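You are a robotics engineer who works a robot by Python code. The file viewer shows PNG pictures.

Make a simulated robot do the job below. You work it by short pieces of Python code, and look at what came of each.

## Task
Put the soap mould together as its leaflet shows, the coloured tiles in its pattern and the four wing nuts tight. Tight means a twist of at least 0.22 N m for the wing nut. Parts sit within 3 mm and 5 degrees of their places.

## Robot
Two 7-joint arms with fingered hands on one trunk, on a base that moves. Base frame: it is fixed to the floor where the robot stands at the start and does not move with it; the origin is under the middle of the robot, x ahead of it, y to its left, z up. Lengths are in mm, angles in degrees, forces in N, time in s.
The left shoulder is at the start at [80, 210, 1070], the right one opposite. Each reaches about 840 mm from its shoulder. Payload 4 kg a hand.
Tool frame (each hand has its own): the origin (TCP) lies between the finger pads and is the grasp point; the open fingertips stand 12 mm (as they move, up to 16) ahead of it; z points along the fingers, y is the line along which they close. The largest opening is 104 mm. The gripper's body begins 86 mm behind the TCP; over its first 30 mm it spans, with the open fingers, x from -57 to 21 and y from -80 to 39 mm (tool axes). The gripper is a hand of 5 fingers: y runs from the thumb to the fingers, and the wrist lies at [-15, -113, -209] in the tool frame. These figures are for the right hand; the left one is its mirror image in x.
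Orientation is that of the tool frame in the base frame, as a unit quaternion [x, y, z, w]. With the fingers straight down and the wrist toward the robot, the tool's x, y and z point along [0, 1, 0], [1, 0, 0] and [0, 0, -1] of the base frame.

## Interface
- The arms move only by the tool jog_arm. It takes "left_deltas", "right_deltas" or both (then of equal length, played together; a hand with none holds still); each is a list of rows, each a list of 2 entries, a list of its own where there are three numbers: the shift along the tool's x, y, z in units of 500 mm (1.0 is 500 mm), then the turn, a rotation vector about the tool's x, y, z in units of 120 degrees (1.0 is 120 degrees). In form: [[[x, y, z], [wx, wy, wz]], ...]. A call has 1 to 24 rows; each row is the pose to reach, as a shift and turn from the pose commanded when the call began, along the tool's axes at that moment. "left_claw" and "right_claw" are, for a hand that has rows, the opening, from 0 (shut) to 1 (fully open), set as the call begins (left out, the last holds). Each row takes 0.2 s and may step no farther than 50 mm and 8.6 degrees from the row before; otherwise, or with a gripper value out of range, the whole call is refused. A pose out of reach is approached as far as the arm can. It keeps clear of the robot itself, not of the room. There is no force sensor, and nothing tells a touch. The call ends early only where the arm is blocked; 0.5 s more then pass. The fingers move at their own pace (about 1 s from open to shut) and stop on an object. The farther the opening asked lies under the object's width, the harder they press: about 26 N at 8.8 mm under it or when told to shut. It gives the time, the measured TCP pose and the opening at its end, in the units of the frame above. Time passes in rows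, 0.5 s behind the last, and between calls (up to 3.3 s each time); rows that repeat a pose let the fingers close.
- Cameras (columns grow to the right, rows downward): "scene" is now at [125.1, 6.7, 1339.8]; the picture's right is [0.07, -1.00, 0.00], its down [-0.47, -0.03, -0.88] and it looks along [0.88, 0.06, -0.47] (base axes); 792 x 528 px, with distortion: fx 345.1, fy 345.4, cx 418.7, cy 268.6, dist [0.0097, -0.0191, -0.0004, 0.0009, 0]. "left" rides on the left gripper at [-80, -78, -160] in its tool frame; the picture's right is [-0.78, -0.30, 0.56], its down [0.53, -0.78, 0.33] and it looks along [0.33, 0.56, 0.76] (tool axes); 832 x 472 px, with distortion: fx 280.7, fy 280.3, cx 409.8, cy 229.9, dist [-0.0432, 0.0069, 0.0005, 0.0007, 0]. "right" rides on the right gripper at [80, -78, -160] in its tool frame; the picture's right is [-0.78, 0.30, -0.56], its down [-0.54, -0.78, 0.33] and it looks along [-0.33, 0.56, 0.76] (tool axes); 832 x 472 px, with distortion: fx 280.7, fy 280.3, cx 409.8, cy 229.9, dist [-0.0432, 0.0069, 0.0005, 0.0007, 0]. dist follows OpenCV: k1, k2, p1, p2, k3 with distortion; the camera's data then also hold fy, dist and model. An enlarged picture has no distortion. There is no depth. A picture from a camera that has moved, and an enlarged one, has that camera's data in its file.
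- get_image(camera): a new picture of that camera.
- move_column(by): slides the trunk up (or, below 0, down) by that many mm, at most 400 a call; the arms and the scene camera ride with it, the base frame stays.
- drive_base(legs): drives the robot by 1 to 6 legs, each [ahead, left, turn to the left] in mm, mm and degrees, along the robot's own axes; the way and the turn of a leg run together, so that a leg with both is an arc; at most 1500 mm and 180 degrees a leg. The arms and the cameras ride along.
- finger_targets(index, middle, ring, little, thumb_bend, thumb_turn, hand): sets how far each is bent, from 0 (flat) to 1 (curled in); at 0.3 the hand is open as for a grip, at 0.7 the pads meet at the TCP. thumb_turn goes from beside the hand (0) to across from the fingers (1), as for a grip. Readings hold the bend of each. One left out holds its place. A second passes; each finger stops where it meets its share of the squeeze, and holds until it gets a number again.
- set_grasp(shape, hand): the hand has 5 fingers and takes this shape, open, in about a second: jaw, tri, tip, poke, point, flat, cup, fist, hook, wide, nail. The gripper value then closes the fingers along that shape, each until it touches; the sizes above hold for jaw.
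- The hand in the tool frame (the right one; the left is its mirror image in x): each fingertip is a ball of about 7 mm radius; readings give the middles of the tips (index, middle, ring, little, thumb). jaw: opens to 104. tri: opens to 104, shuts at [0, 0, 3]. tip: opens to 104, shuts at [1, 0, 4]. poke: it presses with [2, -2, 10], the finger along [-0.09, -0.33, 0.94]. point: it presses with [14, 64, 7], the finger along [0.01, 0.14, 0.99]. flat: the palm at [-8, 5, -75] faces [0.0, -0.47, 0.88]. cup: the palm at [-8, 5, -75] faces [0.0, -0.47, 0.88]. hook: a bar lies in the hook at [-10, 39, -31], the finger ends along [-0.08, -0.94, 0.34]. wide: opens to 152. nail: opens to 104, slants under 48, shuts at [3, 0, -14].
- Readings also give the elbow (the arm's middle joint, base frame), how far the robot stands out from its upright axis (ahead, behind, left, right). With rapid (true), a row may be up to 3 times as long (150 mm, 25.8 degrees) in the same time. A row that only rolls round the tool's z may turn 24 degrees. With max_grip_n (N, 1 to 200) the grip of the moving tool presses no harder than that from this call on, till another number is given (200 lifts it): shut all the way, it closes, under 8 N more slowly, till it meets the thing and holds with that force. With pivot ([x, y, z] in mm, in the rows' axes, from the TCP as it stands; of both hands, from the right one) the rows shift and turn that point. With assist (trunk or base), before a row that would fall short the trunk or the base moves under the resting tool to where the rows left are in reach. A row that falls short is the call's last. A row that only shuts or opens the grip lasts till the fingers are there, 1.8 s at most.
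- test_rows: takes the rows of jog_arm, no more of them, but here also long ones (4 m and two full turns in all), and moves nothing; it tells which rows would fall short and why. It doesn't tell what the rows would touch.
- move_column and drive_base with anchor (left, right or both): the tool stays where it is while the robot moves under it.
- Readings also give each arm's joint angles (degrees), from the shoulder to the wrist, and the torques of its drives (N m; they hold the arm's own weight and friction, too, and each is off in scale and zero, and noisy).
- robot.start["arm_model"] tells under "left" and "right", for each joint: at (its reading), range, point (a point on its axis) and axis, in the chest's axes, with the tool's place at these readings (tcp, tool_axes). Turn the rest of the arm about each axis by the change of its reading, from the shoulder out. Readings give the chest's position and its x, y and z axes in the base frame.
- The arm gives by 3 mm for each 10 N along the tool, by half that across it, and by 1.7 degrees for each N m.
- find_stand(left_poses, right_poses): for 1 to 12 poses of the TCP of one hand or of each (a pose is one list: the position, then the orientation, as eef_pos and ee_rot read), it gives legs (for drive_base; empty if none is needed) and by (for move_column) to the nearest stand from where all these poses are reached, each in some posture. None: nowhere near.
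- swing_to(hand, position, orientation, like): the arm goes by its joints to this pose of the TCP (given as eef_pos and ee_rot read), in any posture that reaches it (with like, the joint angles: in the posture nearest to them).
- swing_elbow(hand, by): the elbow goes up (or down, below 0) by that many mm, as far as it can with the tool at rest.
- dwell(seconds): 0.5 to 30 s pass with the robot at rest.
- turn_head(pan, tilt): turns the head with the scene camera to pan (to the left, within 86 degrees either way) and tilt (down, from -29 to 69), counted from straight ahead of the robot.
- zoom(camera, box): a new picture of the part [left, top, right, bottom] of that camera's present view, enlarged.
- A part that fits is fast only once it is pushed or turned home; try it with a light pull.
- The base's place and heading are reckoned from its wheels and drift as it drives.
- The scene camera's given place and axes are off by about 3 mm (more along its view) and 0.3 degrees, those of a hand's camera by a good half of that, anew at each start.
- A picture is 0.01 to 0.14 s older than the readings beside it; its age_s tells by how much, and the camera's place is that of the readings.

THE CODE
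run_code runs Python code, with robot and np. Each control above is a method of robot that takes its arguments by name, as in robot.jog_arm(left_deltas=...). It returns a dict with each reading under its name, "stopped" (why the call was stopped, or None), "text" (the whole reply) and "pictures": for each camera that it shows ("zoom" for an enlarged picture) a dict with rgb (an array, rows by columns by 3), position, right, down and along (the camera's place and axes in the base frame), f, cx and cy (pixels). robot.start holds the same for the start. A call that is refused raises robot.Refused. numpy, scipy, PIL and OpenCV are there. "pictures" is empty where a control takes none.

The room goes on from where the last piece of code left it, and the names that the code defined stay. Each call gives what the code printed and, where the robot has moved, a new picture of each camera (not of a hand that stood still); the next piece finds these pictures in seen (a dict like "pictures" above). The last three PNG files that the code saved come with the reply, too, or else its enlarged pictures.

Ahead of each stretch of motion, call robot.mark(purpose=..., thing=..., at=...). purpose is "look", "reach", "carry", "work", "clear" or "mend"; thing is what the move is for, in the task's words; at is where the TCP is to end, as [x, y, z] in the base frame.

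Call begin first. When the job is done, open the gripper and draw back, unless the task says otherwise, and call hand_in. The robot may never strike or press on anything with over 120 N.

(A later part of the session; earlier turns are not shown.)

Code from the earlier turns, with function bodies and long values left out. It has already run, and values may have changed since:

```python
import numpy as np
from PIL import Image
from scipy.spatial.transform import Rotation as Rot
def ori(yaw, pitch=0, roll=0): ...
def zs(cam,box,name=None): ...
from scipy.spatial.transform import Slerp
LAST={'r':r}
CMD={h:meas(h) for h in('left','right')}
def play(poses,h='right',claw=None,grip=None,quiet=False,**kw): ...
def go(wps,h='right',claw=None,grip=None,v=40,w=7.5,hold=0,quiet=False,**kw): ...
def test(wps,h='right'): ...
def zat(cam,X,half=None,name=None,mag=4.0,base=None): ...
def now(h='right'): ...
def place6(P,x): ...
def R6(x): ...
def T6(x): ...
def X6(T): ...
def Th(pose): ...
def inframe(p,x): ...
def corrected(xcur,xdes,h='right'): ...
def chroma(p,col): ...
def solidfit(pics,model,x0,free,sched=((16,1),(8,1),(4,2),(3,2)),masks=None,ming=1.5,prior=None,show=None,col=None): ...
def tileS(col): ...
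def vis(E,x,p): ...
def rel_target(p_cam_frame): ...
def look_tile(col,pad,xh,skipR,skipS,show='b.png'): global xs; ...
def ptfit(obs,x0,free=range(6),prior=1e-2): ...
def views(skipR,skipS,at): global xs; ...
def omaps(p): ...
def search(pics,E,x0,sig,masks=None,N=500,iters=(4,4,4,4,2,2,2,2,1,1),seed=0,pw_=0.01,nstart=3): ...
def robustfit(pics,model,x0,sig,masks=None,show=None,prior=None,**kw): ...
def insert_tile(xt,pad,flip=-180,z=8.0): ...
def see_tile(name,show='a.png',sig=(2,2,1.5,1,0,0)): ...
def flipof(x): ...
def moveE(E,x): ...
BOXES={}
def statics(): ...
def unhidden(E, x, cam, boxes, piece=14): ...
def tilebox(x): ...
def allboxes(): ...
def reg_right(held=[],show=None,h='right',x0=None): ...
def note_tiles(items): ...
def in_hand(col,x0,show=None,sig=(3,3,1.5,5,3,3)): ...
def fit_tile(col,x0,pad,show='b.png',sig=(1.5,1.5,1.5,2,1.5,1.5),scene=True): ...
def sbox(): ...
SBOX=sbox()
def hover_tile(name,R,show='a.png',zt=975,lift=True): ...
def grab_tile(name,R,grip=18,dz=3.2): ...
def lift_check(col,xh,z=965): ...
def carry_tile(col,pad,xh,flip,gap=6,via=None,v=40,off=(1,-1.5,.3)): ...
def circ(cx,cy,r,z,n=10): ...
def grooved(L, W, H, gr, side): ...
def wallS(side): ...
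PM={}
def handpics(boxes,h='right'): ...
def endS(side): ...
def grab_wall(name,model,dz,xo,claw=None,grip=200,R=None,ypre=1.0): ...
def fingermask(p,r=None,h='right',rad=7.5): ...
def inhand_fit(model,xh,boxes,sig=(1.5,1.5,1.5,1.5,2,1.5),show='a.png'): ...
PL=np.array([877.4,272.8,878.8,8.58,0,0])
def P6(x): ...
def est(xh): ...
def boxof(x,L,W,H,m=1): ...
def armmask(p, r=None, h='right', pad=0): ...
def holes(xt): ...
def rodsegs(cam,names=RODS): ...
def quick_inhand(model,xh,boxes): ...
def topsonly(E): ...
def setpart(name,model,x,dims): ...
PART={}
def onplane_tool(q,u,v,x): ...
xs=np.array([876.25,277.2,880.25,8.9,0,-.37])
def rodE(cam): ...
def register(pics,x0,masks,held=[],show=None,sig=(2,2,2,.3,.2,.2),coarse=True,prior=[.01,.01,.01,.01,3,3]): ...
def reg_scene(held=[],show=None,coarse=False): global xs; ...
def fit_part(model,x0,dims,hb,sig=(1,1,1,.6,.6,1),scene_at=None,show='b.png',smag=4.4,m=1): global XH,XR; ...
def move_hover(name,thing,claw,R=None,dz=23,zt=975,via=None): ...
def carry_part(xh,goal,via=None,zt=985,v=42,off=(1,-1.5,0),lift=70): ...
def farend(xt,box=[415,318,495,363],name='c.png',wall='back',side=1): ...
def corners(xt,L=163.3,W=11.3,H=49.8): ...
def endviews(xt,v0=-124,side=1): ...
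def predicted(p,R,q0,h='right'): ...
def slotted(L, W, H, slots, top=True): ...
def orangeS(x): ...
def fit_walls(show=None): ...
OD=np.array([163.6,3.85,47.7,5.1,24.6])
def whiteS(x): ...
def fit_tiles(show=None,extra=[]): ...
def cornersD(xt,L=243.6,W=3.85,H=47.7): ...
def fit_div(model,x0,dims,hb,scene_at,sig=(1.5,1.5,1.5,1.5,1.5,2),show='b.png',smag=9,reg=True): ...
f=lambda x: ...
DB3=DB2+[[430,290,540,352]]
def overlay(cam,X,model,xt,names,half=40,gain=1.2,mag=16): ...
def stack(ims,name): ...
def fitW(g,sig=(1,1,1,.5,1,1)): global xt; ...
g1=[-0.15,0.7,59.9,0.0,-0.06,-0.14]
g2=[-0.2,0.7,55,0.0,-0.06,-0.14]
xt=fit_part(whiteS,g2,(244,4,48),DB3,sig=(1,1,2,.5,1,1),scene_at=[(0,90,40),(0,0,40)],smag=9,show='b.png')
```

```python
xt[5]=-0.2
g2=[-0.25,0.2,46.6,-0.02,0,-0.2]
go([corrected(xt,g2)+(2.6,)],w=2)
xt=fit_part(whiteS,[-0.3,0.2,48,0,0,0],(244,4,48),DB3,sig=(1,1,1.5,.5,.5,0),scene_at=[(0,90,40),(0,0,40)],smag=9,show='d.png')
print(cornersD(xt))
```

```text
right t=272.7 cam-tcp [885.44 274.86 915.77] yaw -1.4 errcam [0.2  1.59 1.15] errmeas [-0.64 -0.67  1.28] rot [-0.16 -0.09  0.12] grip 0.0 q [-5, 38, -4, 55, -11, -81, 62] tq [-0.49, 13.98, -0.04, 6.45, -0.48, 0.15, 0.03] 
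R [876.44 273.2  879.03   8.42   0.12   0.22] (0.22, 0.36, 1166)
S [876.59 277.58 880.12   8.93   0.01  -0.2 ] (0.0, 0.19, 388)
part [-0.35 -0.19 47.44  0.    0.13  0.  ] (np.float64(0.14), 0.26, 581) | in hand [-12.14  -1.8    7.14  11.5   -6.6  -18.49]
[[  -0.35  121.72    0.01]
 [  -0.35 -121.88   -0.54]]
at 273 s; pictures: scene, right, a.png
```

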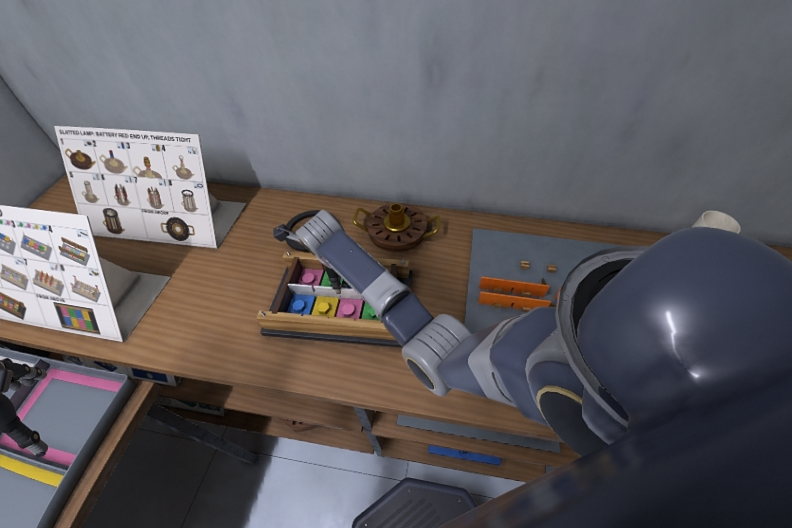

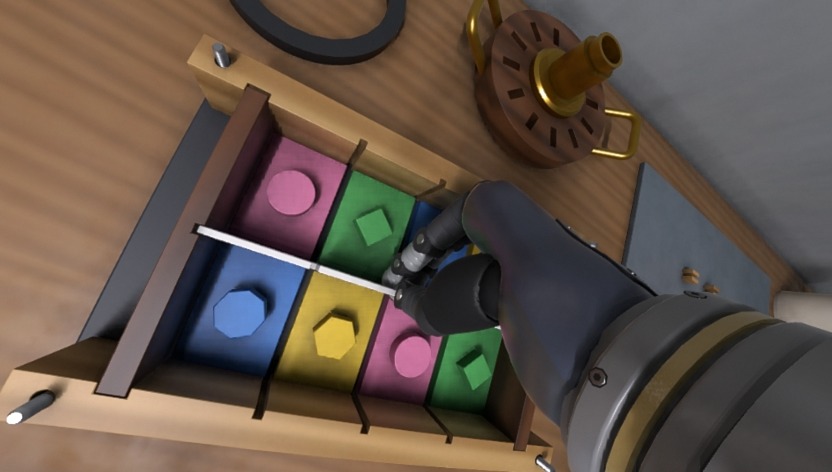

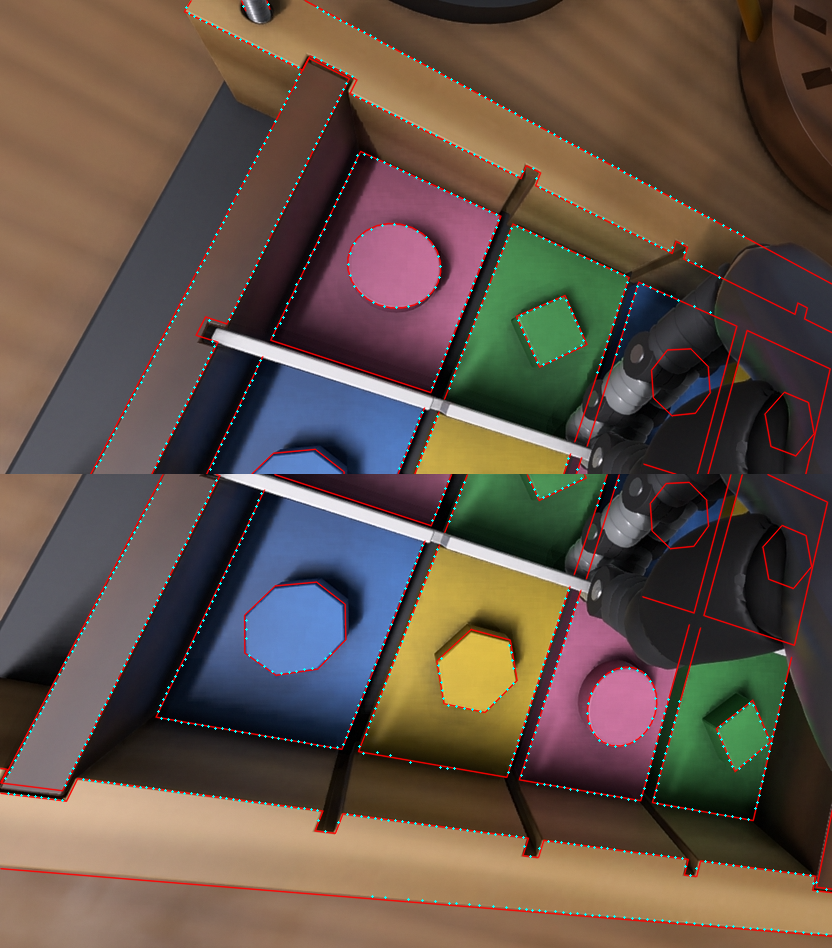

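```python
robot.mark(purpose='clear',thing='long divider',at=[886,274,950])
r=play([(CMD['right'][0]+[0,0,1.0],CMD['right'][1])]*3,claw=.2); print(r['right_fingertips'])
P=zs('right',[330,220,490,330],'c.png'); P=zat('scene',xs[:3]+[0,0,40],None,'d.png',mag=9)
```

```text
right t=274.3 cam-tcp [889.33 273.78 917.96] yaw -1.5 errcam [4.08 0.5  2.33] errmeas [4.36 0.93 1.38] rot [-0.21 -0.47  0.1 ] grip 21.9 q [-5, 38, -4, 55, -12, -81, 62] tq [-2.99, 12.15, -0.75, 4.82, 0.97, -0.66, -0.09] 
[[9.1, 17.8, 4.4], [-8.9, 17.1, 4.2], [-25.4, -7.0, -55.4], [-35.7, -7.7, -60.2], [-1.3, -17.6, 3.4]]
at 274 s; pictures: scene, right, c.png, d.png
```

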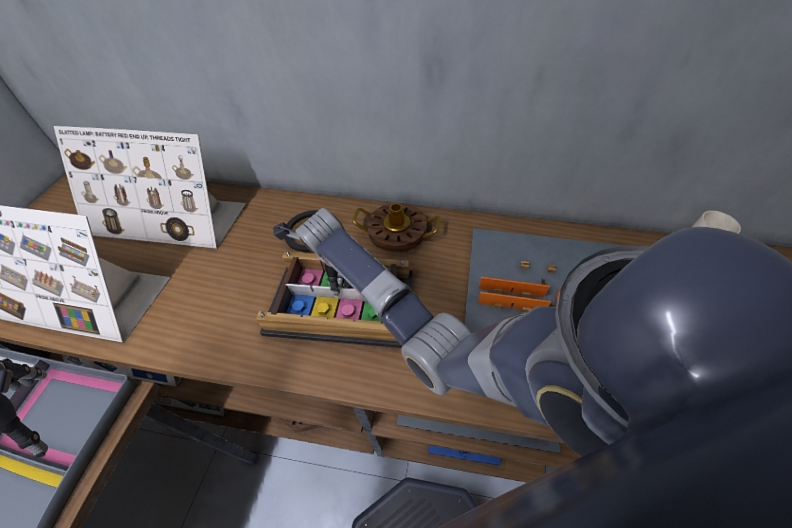

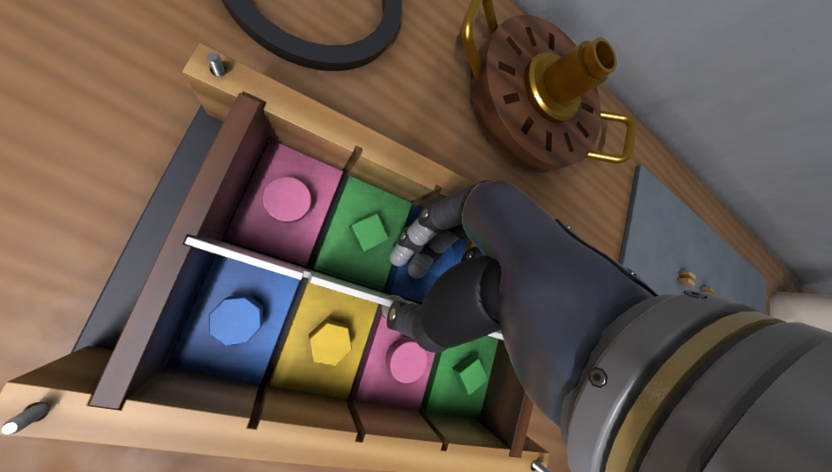

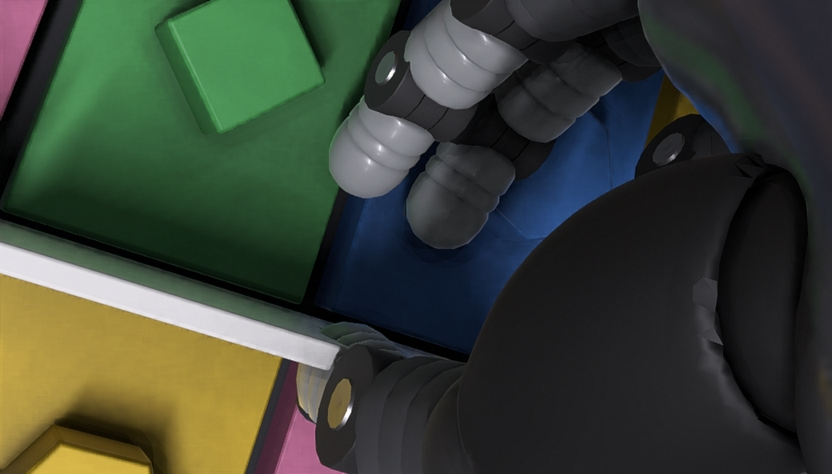

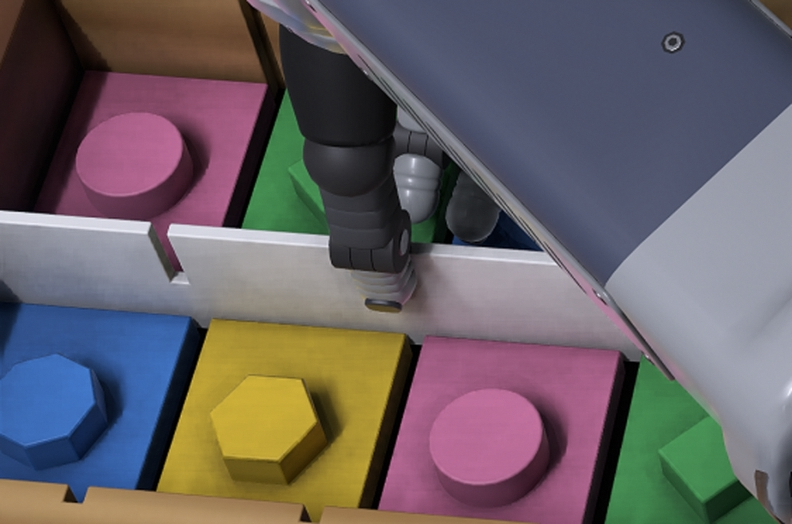

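```python
xs_old=xs.copy()
DB4=[[170,200,310,290],[270,240,410,320],[430,300,540,362]]
xt=fit_part(whiteS,[-1,0.2,49,0,0,0],(244,4,48),DB4,sig=(1.5,1,2,.5,1,2),scene_at=[(0,90,40),(0,0,40)],smag=9,show='d.png')
print(cornersD(xt), xs-xs_old)
r=LAST['r']; p,R=now(); th=p+R@np.array(r['right_fingertips'][4]); print('thumb in plate frame',R6(XR).T@(th-XR[:3]))
print(r['right_bend'], r['right_joint torques'])
I_=Image.open('d.png'); print(I_.size)
P=zat('scene',xs[:3]+[0,0,40],None,'c.png',mag=22)
```

```text
R [875.36 272.42 880.11   8.63  -0.22  -1.61] (0.19, 0.46, 1138)
S [875.24 277.45 880.1    8.88   0.02  -0.26] (0.0, 0.31, 323)
part [-0.72  1.34 50.82 -0.03 -0.34 -0.29] (np.float64(0.13), 0.26, 750) | in hand [-19.66  -0.2    6.86  11.94  -7.44 -20.2 ]
[[  -0.42  122.86    2.4 ]
 [  -0.55 -120.74    3.85]] [-1.35 -0.13 -0.02 -0.05  0.02 -0.06]
thumb in plate frame [-2.53  1.11 40.46]
[0.61, 0.62, 0.95, 0.96, 0.61, 1.0] [-2.99, 12.15, -0.75, 4.82, 0.97, -0.66, -0.09]
(832, 2470)
at 274 s; pictures: a.png, c.png
```

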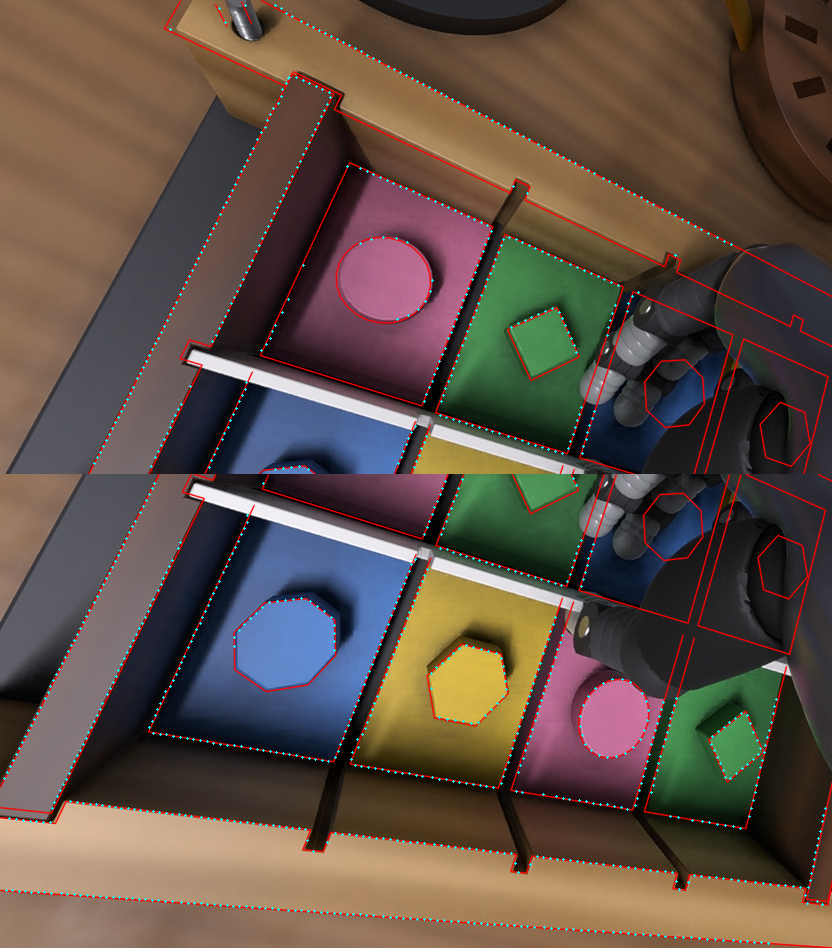

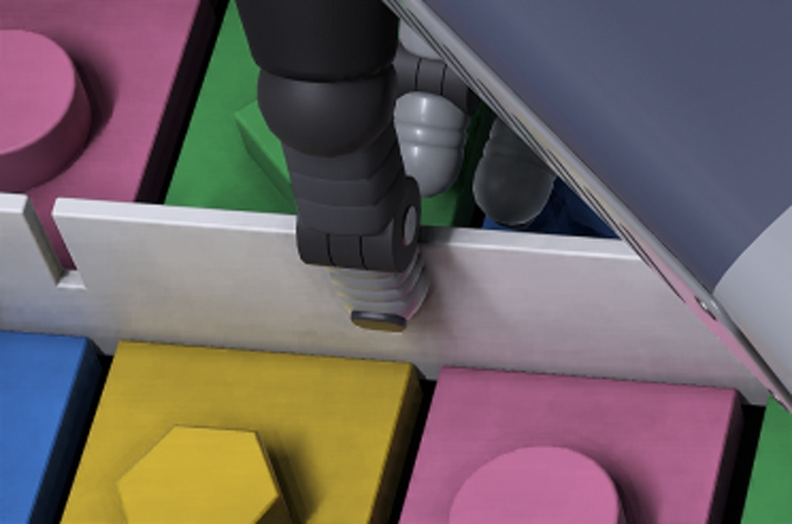

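```python
c,Rc=CMD['right']; tt=np.array([-0.3,-19.3,3.0]); th0=c+Rc@tt
U=R6(PL)[:,0]; sl=Slerp([0,1],Rot.from_matrix([Rc,ori(6)]))
def thumbpose(du,dz,s):
    R=sl(s).as_matrix(); return (th0+U*du+[0,0,dz]-R@tt,R)
ps_=[thumbpose(0,-2,.05),thumbpose(0,-4,.15),thumbpose(-.7,-5.5,.3),thumbpose(-1.5,-7,.45),thumbpose(-2.2,-8,.6),thumbpose(-2.8,-9,.75),thumbpose(-3,-9.5,.9),thumbpose(-3,-9.5,1)]
robot.mark(purpose='mend',thing='long divider',at=[round(v) for v in ps_[-1][0]])
r=play(ps_); print(r['right_fingertips'])
P=zs('right',[330,220,490,330],'c.png'); P=zat('scene',xs[:3]+[0,0,40],None,'d.png',mag=12)
```

```text
right t=276.3 cam-tcp [882.18 275.68 912.63] yaw 6.1 errcam [-0.08  0.16 -0.16] errmeas [-1.56  0.18  0.4 ] rot [-0.07 -0.09  0.06] grip 21.4 q [-9, 30, -13, 61, -28, -75, 68] tq [-0.3, 13.01, 0.14, 6.56, -0.87, 0.31, 0.09] 
[[9.1, 17.8, 4.4], [-8.9, 17.1, 4.2], [-25.4, -7.0, -55.4], [-35.7, -7.7, -60.2], [-0.7, -17.0, 3.0]]
at 276 s; pictures: scene, right, c.png, d.png
```

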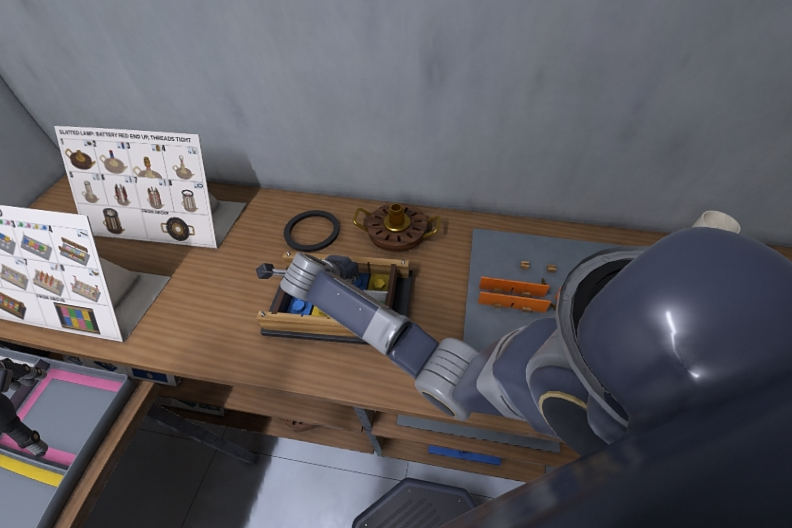

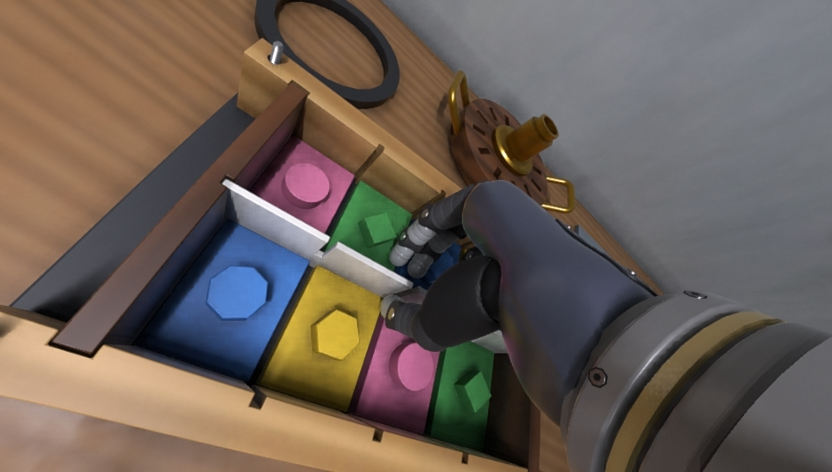

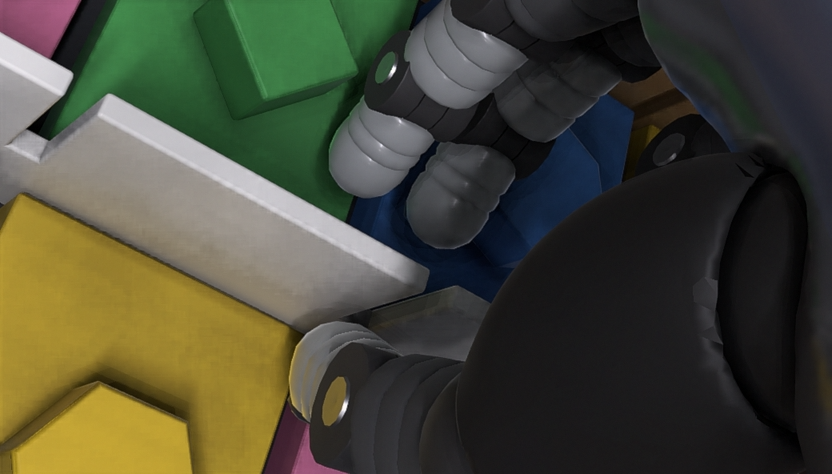

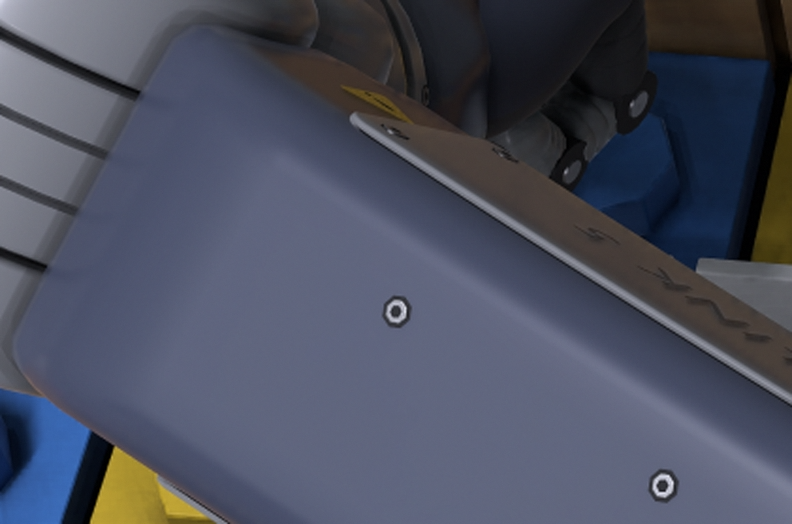

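```python
PM['o2']=np.array([962.5,-140.6,914.3,4.7,0,0]); PM['o1']=np.array([1007.4,-137.0,914.3,4.6,0,0]); PM['o3']=np.array([1023.1,-326.5,914.3,5.0,0,0])
robot.mark(purpose='clear',thing='long divider',at=[882,276,950])
x_=PM['o2']; R=ori(x_[3]); p=np.r_[x_[:2],x_[2]+23]+[2.7,-1.5,0]; c,Rc=CMD['right']
go([(c+[-2,0,8],Rc,8),(c+[-2,0,42],Rc,20)],quiet=True) if False else None
robot.mark(purpose='reach',thing='cross divider',at=[963,-141,904])
w=[(c+[-1.5,0,8],Rc,10),(c+[-1.5,0,42],Rc,22),(np.r_[c[:2]+.05*(p-c)[:2],970],Rc),(np.r_[(c+p)[:2]/2,975],R),(np.r_[p[:2]+.05*(c-p)[:2],960],R),(p,R,20)]
test(w); r=go(w,v=48,w=8.3,claw=.2)
xs[:2]=xs_old[:2]; reg_scene([],coarse=True); print(xs)
setpart('white',whiteS,[-0.4,0.3,47.7,0,0,0],(243.6,3.9,47.7))
P=zs('scene',SBOX,'d.png')
P=zs('right',[170,120,520,380],'c.png')
```

```text
every row is in reach
right fingertips at the last pose, as now bent (base frame): [[982.0, -131.0, 933.0], [982.0, -149.0, 933.0], [960.0, -167.0, 992.0], [960.0, -178.0, 998.0], [947.0, -143.0, 934.0]]
right t=280.3 cam-tcp [ 965.26 -139.49  936.67] yaw 5.0 errcam [ 0.06  2.61 -0.63] errmeas [-0.2  3.   0.5] rot [ 0.19 -0.14  0.29] grip 21.4 q [34, -2, 20, 102, 7, -64, -10] tq [-0.48, 5.64, -0.18, 6.78, -0.03, 0.83, 0.11] 
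[875.81 277.37 880.66   8.84  -0.06  -0.63]
at 280 s; pictures: scene, right, d.png, c.png
```

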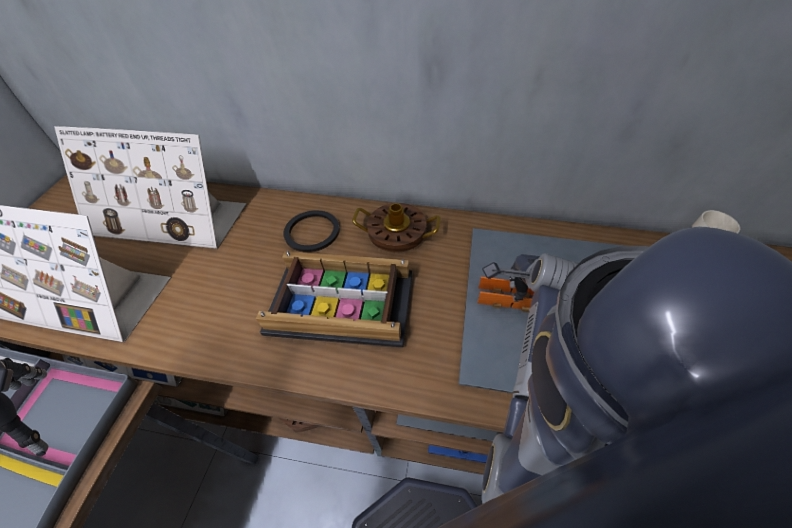

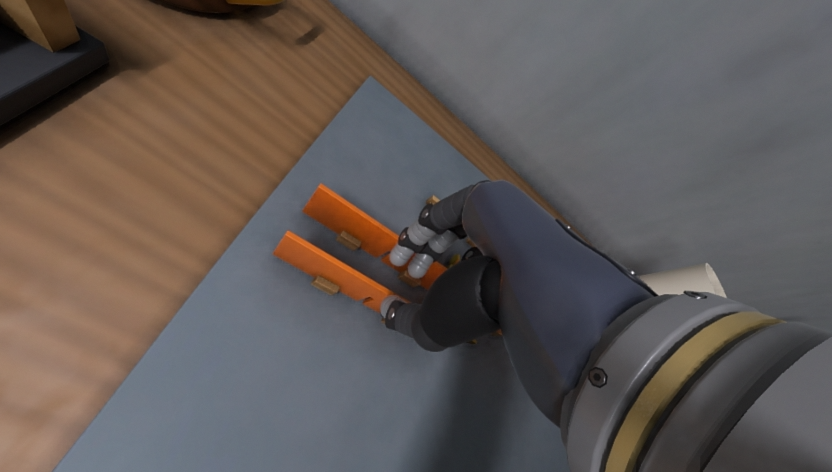

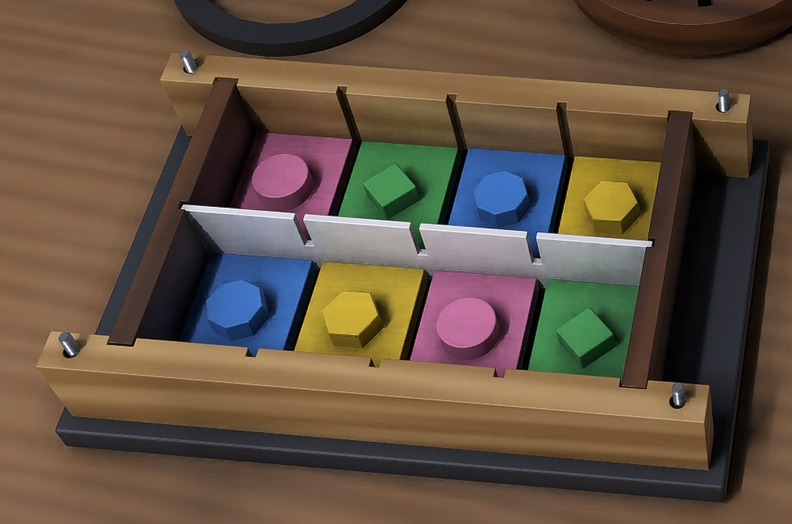

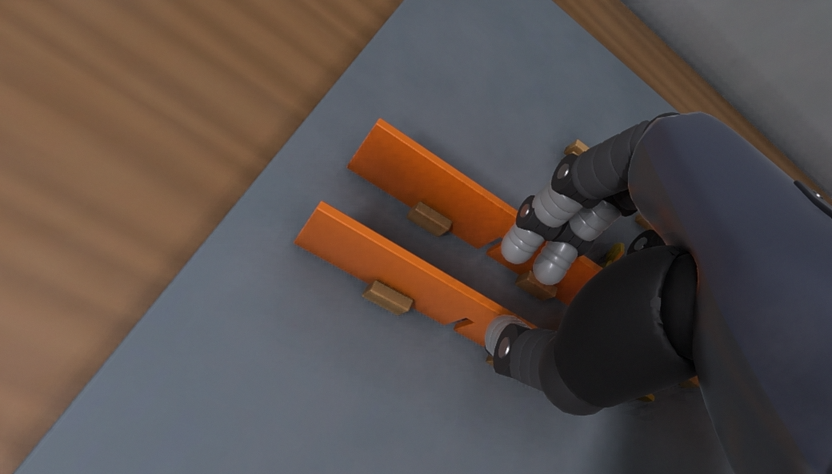

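```python
xs=np.array([876.45,277.35,880.15,8.96,0.02,-0.12])
SPEC={'back':(wallS(-1),(320,20,50)),'front':(wallS(1),(320,20,50)),'endA':(endS(-1),(163.3,11.3,50)),'endB':(endS(1),(163.3,11.3,50)),'white':(whiteS,(243.6,3.9,47.7))}
def fit_one(nm,free=[0,1,3],show=None,store=True,sched=((8,2),(6,2),(4,2),(3,2),(2.5,2))):
    model,dims=SPEC[nm]; x0=PART[nm]; pts=[place6([[0,s*dims[0]*.3,-12]],x0)[0] for s in(1,-1)]
    Ps=[zat('scene',xs[:3]+R6(xs)@p,mag=9) for p in pts]; ms=[armmask(P) for P in Ps]; pics=[inframe(P,xs) for P in Ps]
    E=unhidden(model(x0),x0,pics[0]['position'],[b for k,b in BOXES.items() if k!=nm]+[boxof([0,0,10,0,0,0],235,155,10,m=0)],piece=20)
    xw,e,n=solidfit(pics,lambda x:E,x0,free,sched=sched,masks=ms,show=show,prior=[.05]*6); print(nm,xw,e,n)
    if store: setpart(nm,model,xw,dims)
for nm in ['back','front','endA','endB']: fit_one(nm,show='a.png' if nm=='front' else None)
fit_one('white',[0,1,2,3,4],'b.png')
fit_tiles()
```

```text
back [88.    0.28 50.   -0.05  0.    0.  ] 0.27 539
front [-89.05   0.42  50.    -0.01   0.     0.  ] 0.64 601
endA [  1.62 124.91  50.    89.92   0.     0.  ] 0.15 206
endB [   1.5  -123.77   50.     90.07    0.      0.  ] 0.31 276
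white [-1.3   0.94 47.62  0.04  0.14  0.  ] 0.12 396
0 pink [40.2  89.46  0.01] 0.41 120 was [40.25 89.32  0.09]
1 green [39.49 29.5   0.08] 0.44 147 was [39.44 29.32  0.06]
2 blue [ 40.07 -30.67   0.09] 0.4 134 was [ 39.65 -30.51   0.61]
3 yellow [ 40.02 -90.45   0.13] 0.18 97 was [ 40.2  -90.81   0.02]
7 green [-40.42 -90.51   0.07] 0.23 105 was [-40.07 -90.65  -0.2 ]
6 pink [-40.55 -30.11   0.05] 0.4 102 was [-40.07 -30.21   0.05]
4 blue [-40.22  89.54   0.02] 0.6 134 was [-40.19  89.31   0.02]
5 yellow [-40.94  29.61  -0.03] 0.45 113 was [-40.    29.4    0.02]
at 280 s; pictures: a.png, b.png
```

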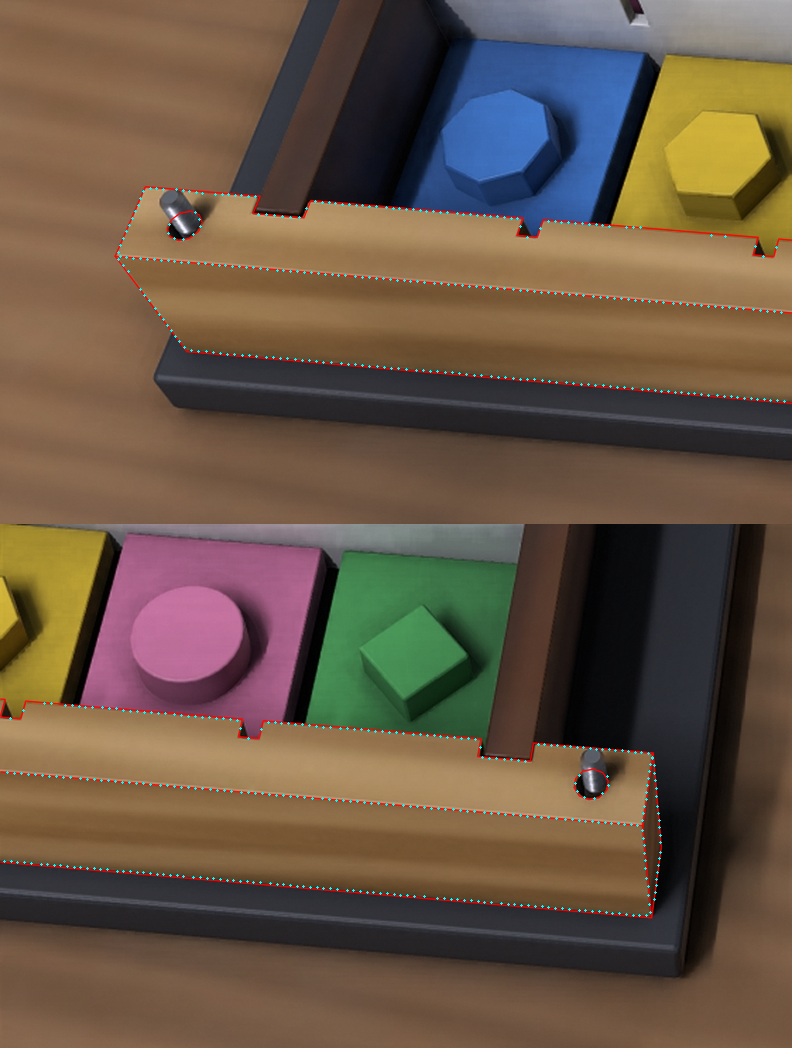

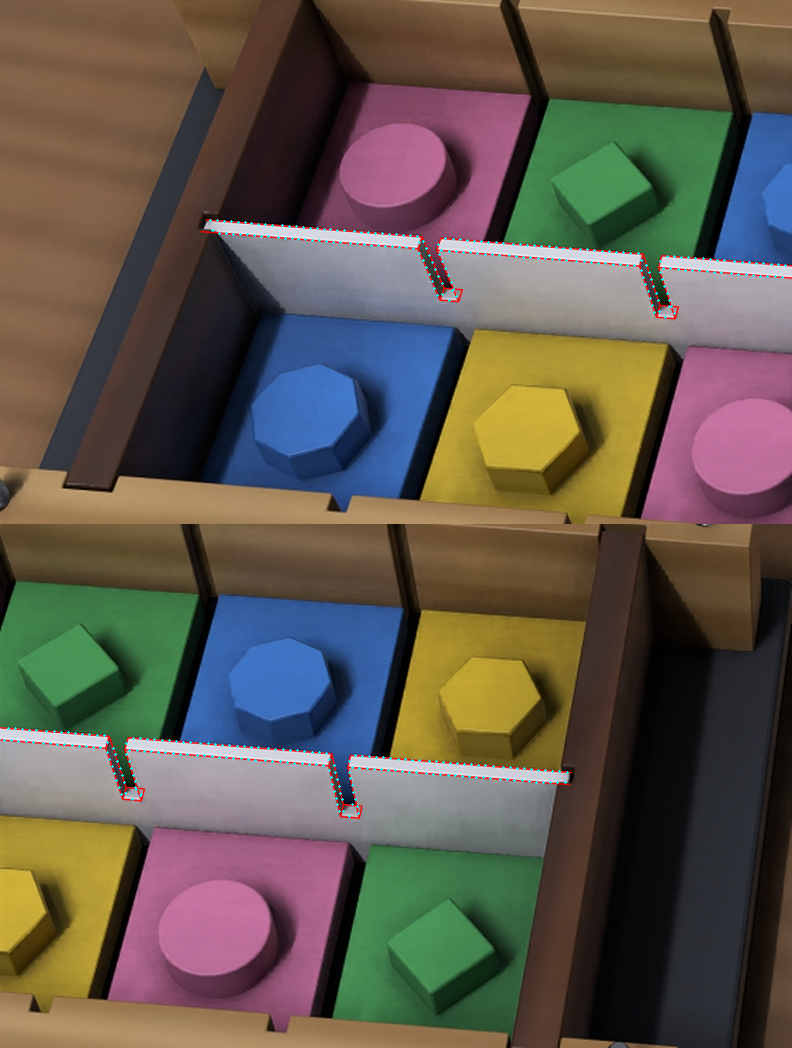

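```python
ims=[]
for a in [(82,124),(82,-124),(-82,124),(-82,-124)]:
    P=zat('scene',xs[:3]+R6(xs)@np.array([a[0],a[1],48.]),mag=20); ims.append((np.clip(P['rgb']/255.*1.5,0,1)**.85*255).astype(np.uint8)[90:440,146:646])
Image.fromarray(np.vstack([np.hstack(ims[:2]),np.hstack(ims[2:])])).save('c.png')
PART['endA'][0]=-1; PART['endB'][0]=-1
for nm in ['endA','endB']: fit_one(nm,[0,1,2,3,4],show='a.png' if nm=='endA' else 'b.png',store=False)
```

```text
endA [ -2.2  123.83  52.    88.85  -2.01   0.  ] 0.21 236
endB [  -5.11 -124.8    56.42   89.85   -1.43    0.  ] 0.2 285
at 280 s; pictures: c.png, a.png, b.png
```

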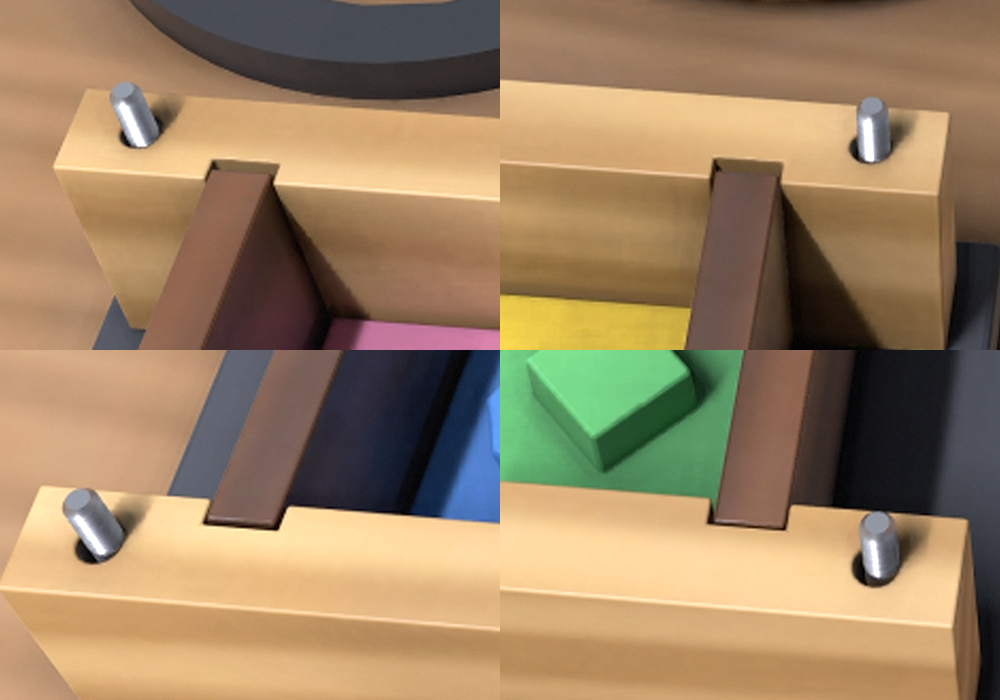

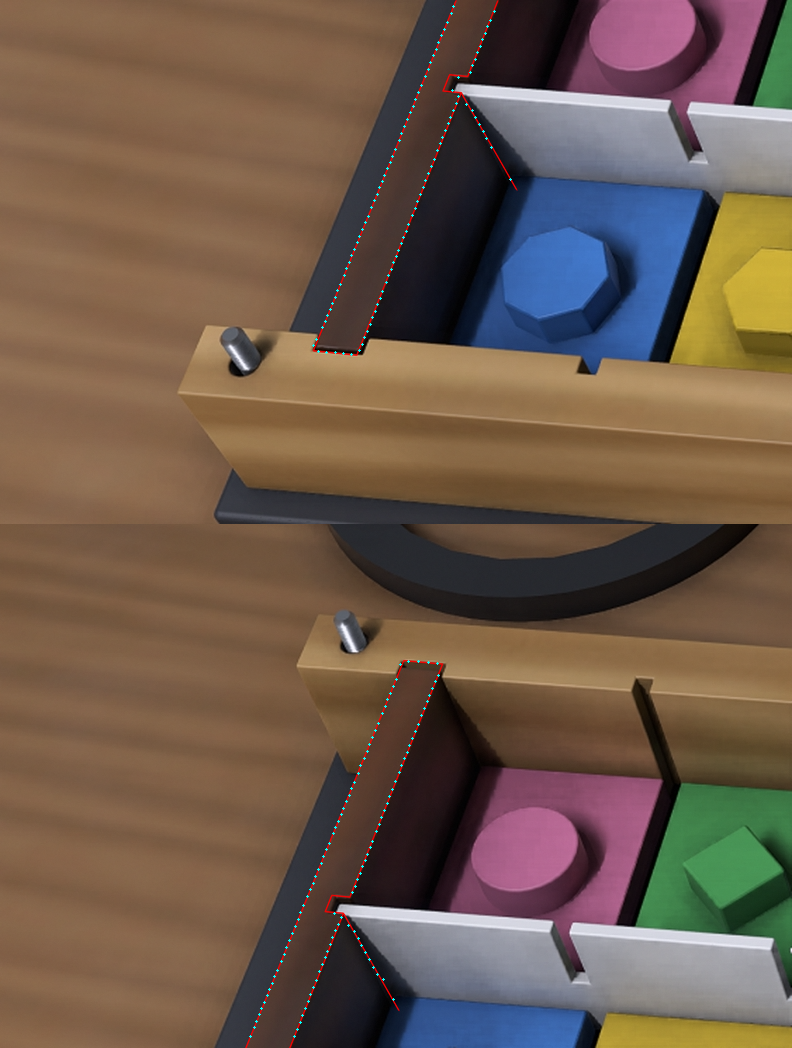

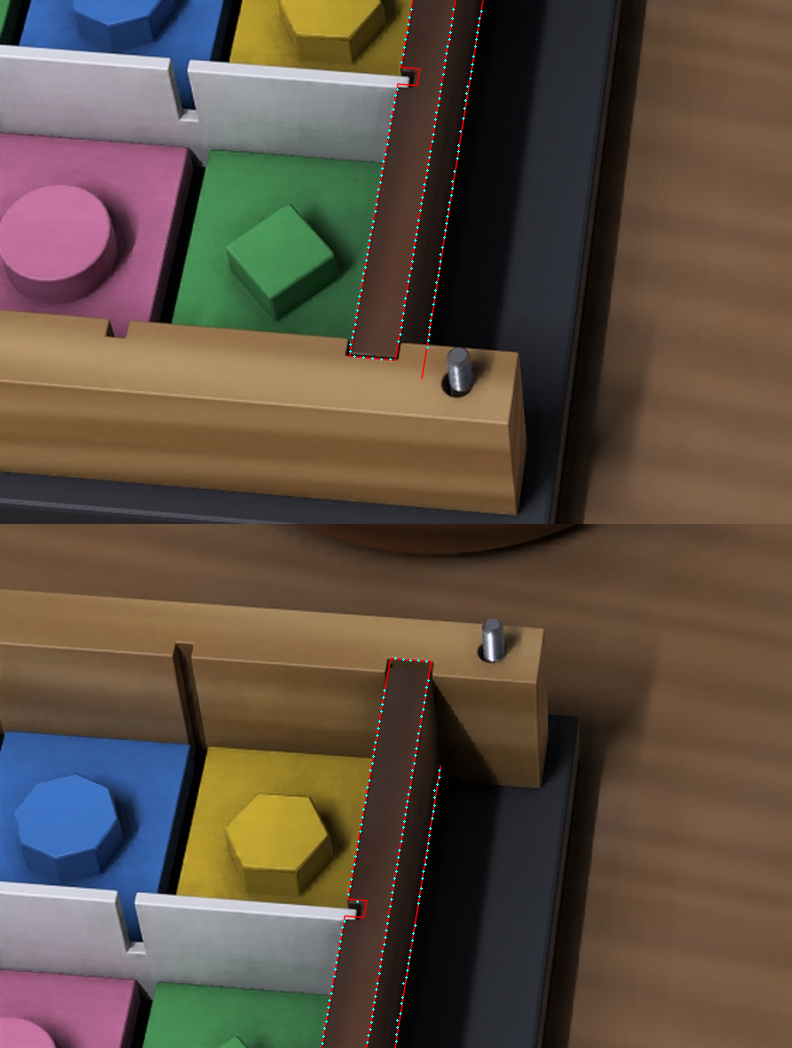

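```python
setpart('endA',endS(-1),[-1.0,124.85,50,90,0,0],(163.3,11.3,50)); setpart('endB',endS(1),[-1.0,-123.8,50,90.05,0,0],(163.3,11.3,50))
OB=[[255,205,395,295],[310,245,450,335]]
ps,ms=handpics(OB)
xo,e=robustfit(ps,orangeS,PM['o2'],(2,2,1,1,0,0.5),ms,None); print(xo,e)
x11,e,n=solidfit(ps,orangeS,np.r_[xo,OD],[0,1,2,3,7,9,10],sched=((3,2),(3,2),(2.5,2)),masks=ms,show='a.png',prior=[.05]*11); print(x11,e,n)
```

```text
[ 962.36 -140.49  913.48    4.48    0.     -0.3 ] (np.float64(0.27), 0.24, 329)
[ 962.21 -140.49  913.82    4.48    0.     -0.3   163.6     3.75   47.7     4.87   24.73] 0.08 331
at 280 s; pictures: a.png
```

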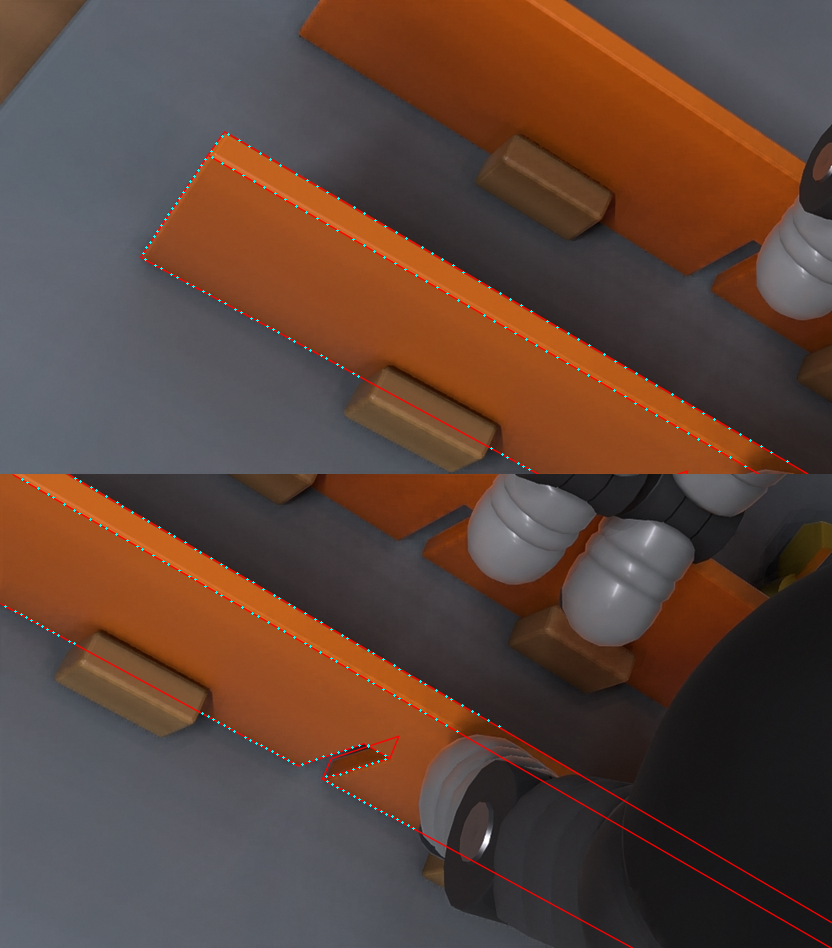

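```python
OD=np.array([163.6,3.8,47.7,4.95,24.7])
PM['o2']=np.r_[x11[:4],0,0]
robot.mark(purpose='reach',thing='cross divider',at=[964,-161,907])
xh=grab_wall('o2',orangeS,7.5,-21,grip=8,ypre=2.3)
OB=[[215,160,355,250],[290,215,430,305]]
ps,ms=handpics(OB)
xa2,e=robustfit(ps,orangeS,PM['o2'],(2,2,1.0,1,.5,2),ms,'a.png'); print(xa2,e); xh=X6(np.linalg.inv(Th(now()))@T6(xa2)); print(xh)
```

```text
right t=281.6 cam-tcp [ 965.74 -160.18  905.27] yaw 4.6 errcam [-0.35  3.68 -1.67] errmeas [-1.49  1.56 -1.85] rot [ 0.23 -0.18  0.09] grip 21.4 q [36, -2, 22, 97, 10, -59, -15] tq [-0.31, 5.5, 0.15, 6.96, 0.05, 0.76, 0.06] 
right t=282.9 cam-tcp [ 965.95 -160.14  905.51] yaw 4.5 errcam [-0.13  3.72 -1.44] errmeas [-1.29  1.66 -1.65] rot [ 0.23 -0.2   0.06] grip 0.2 q [36, -2, 22, 97, 10, -59, -15] tq [-0.25, 5.46, 0.18, 6.63, 0.04, 0.77, 0.03] 
[[8.7, 4.4, 3.8], [-9.2, 6.0, 4.2], [-24.0, -7.7, -57.1], [-35.4, -8.6, -63.1], [-0.9, -9.3, 2.7]] [-1.92 19.93  8.48 -0.09 -0.22  0.2 ]
[ 962.37 -139.29  914.11    4.64    0.05   -0.2 ] (np.float64(0.24), 0.09, 373)
[-1.88 21.1   8.53  0.1  -0.16  0.02]
at 283 s; pictures: scene, right, a.png
```

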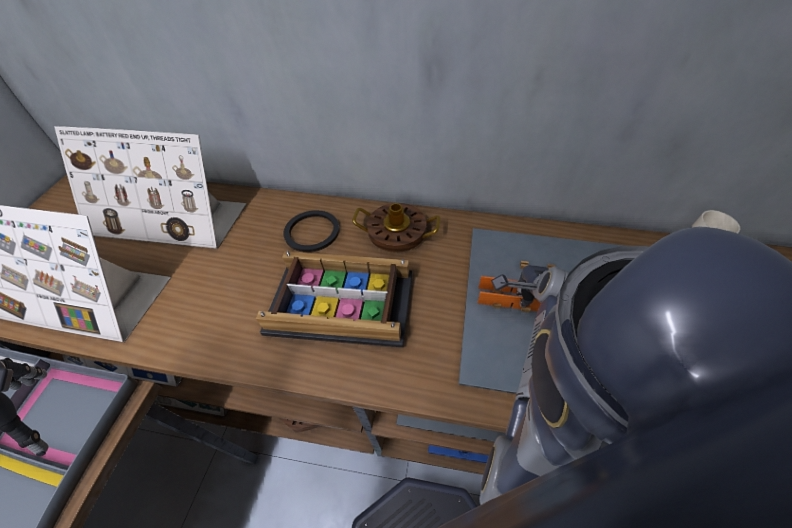

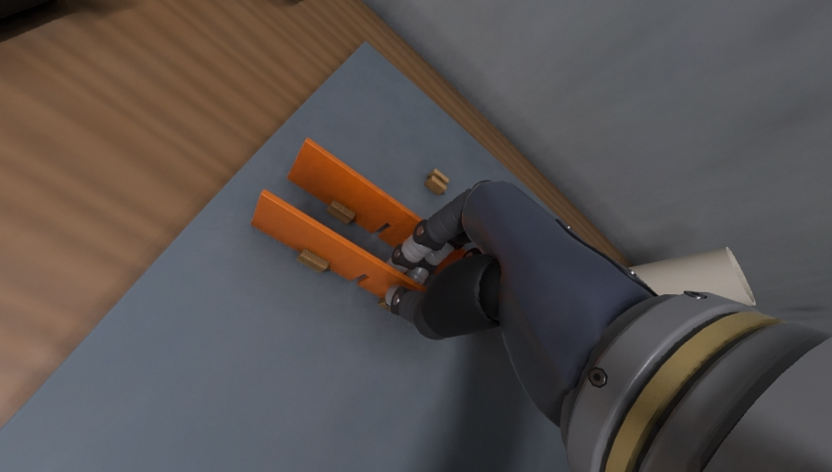

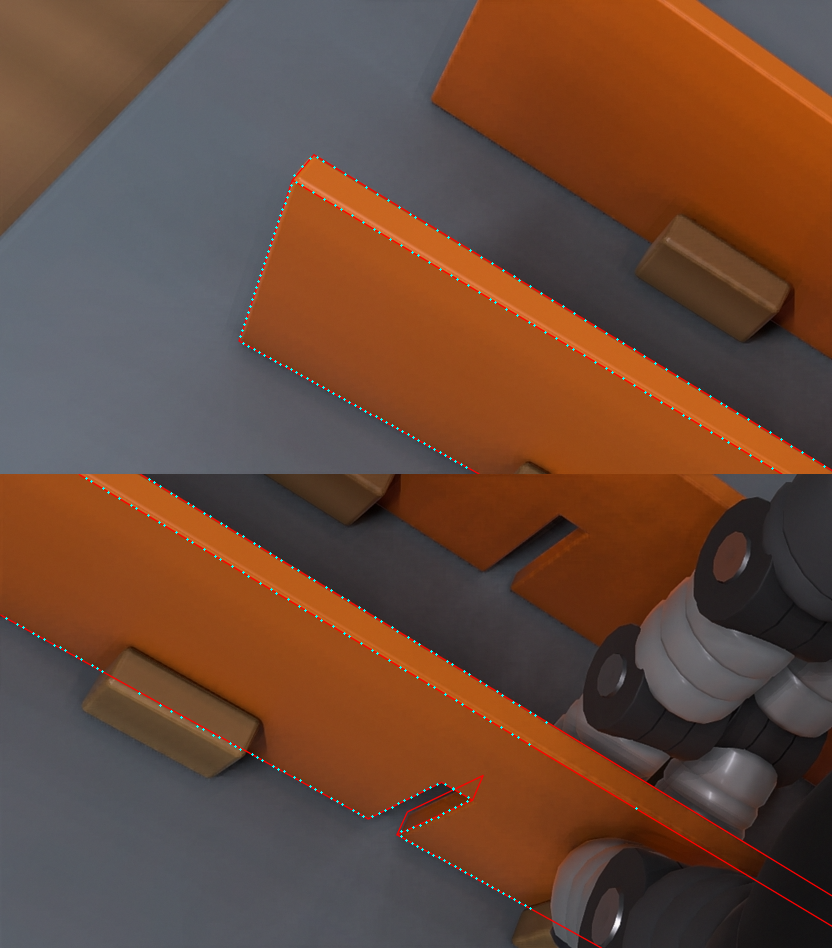

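```python
robot.mark(purpose='carry',thing='cross divider',at=[889,335,919])
c,Rc=CMD['right']
r=go([(c+[0,0,10],Rc,7),(c+[0,0,55],Rc,22),(c+[-4,10,80],Rc,22)]); print(r['right_fingertips'])
xh=inhand_fit(orangeS,xh,OB,sig=(1.5,1,1,3,4,5))
```

```text
right t=284.5 cam-tcp [ 963.2  -151.86  988.98] yaw 4.5 errcam [1.12 2.   2.03] errmeas [0.41 1.56 0.65] rot [ 0.   -0.32  0.06] grip 0.0 q [35, 2, 22, 110, 7, -75, -12] tq [-0.13, 6.91, -0.05, 5.96, 0.07, 0.65, -0.02] 
[[8.7, 4.4, 3.8], [-9.2, 6.0, 4.2], [-25.4, -5.3, -64.6], [-37.0, -4.6, -71.0], [-0.9, -9.3, 2.7]]
in hand [-1.52 21.03  8.36  1.32 -0.34  2.83] (np.float64(0.24), 0.24, 381)
at 285 s; pictures: scene, right, a.png
```

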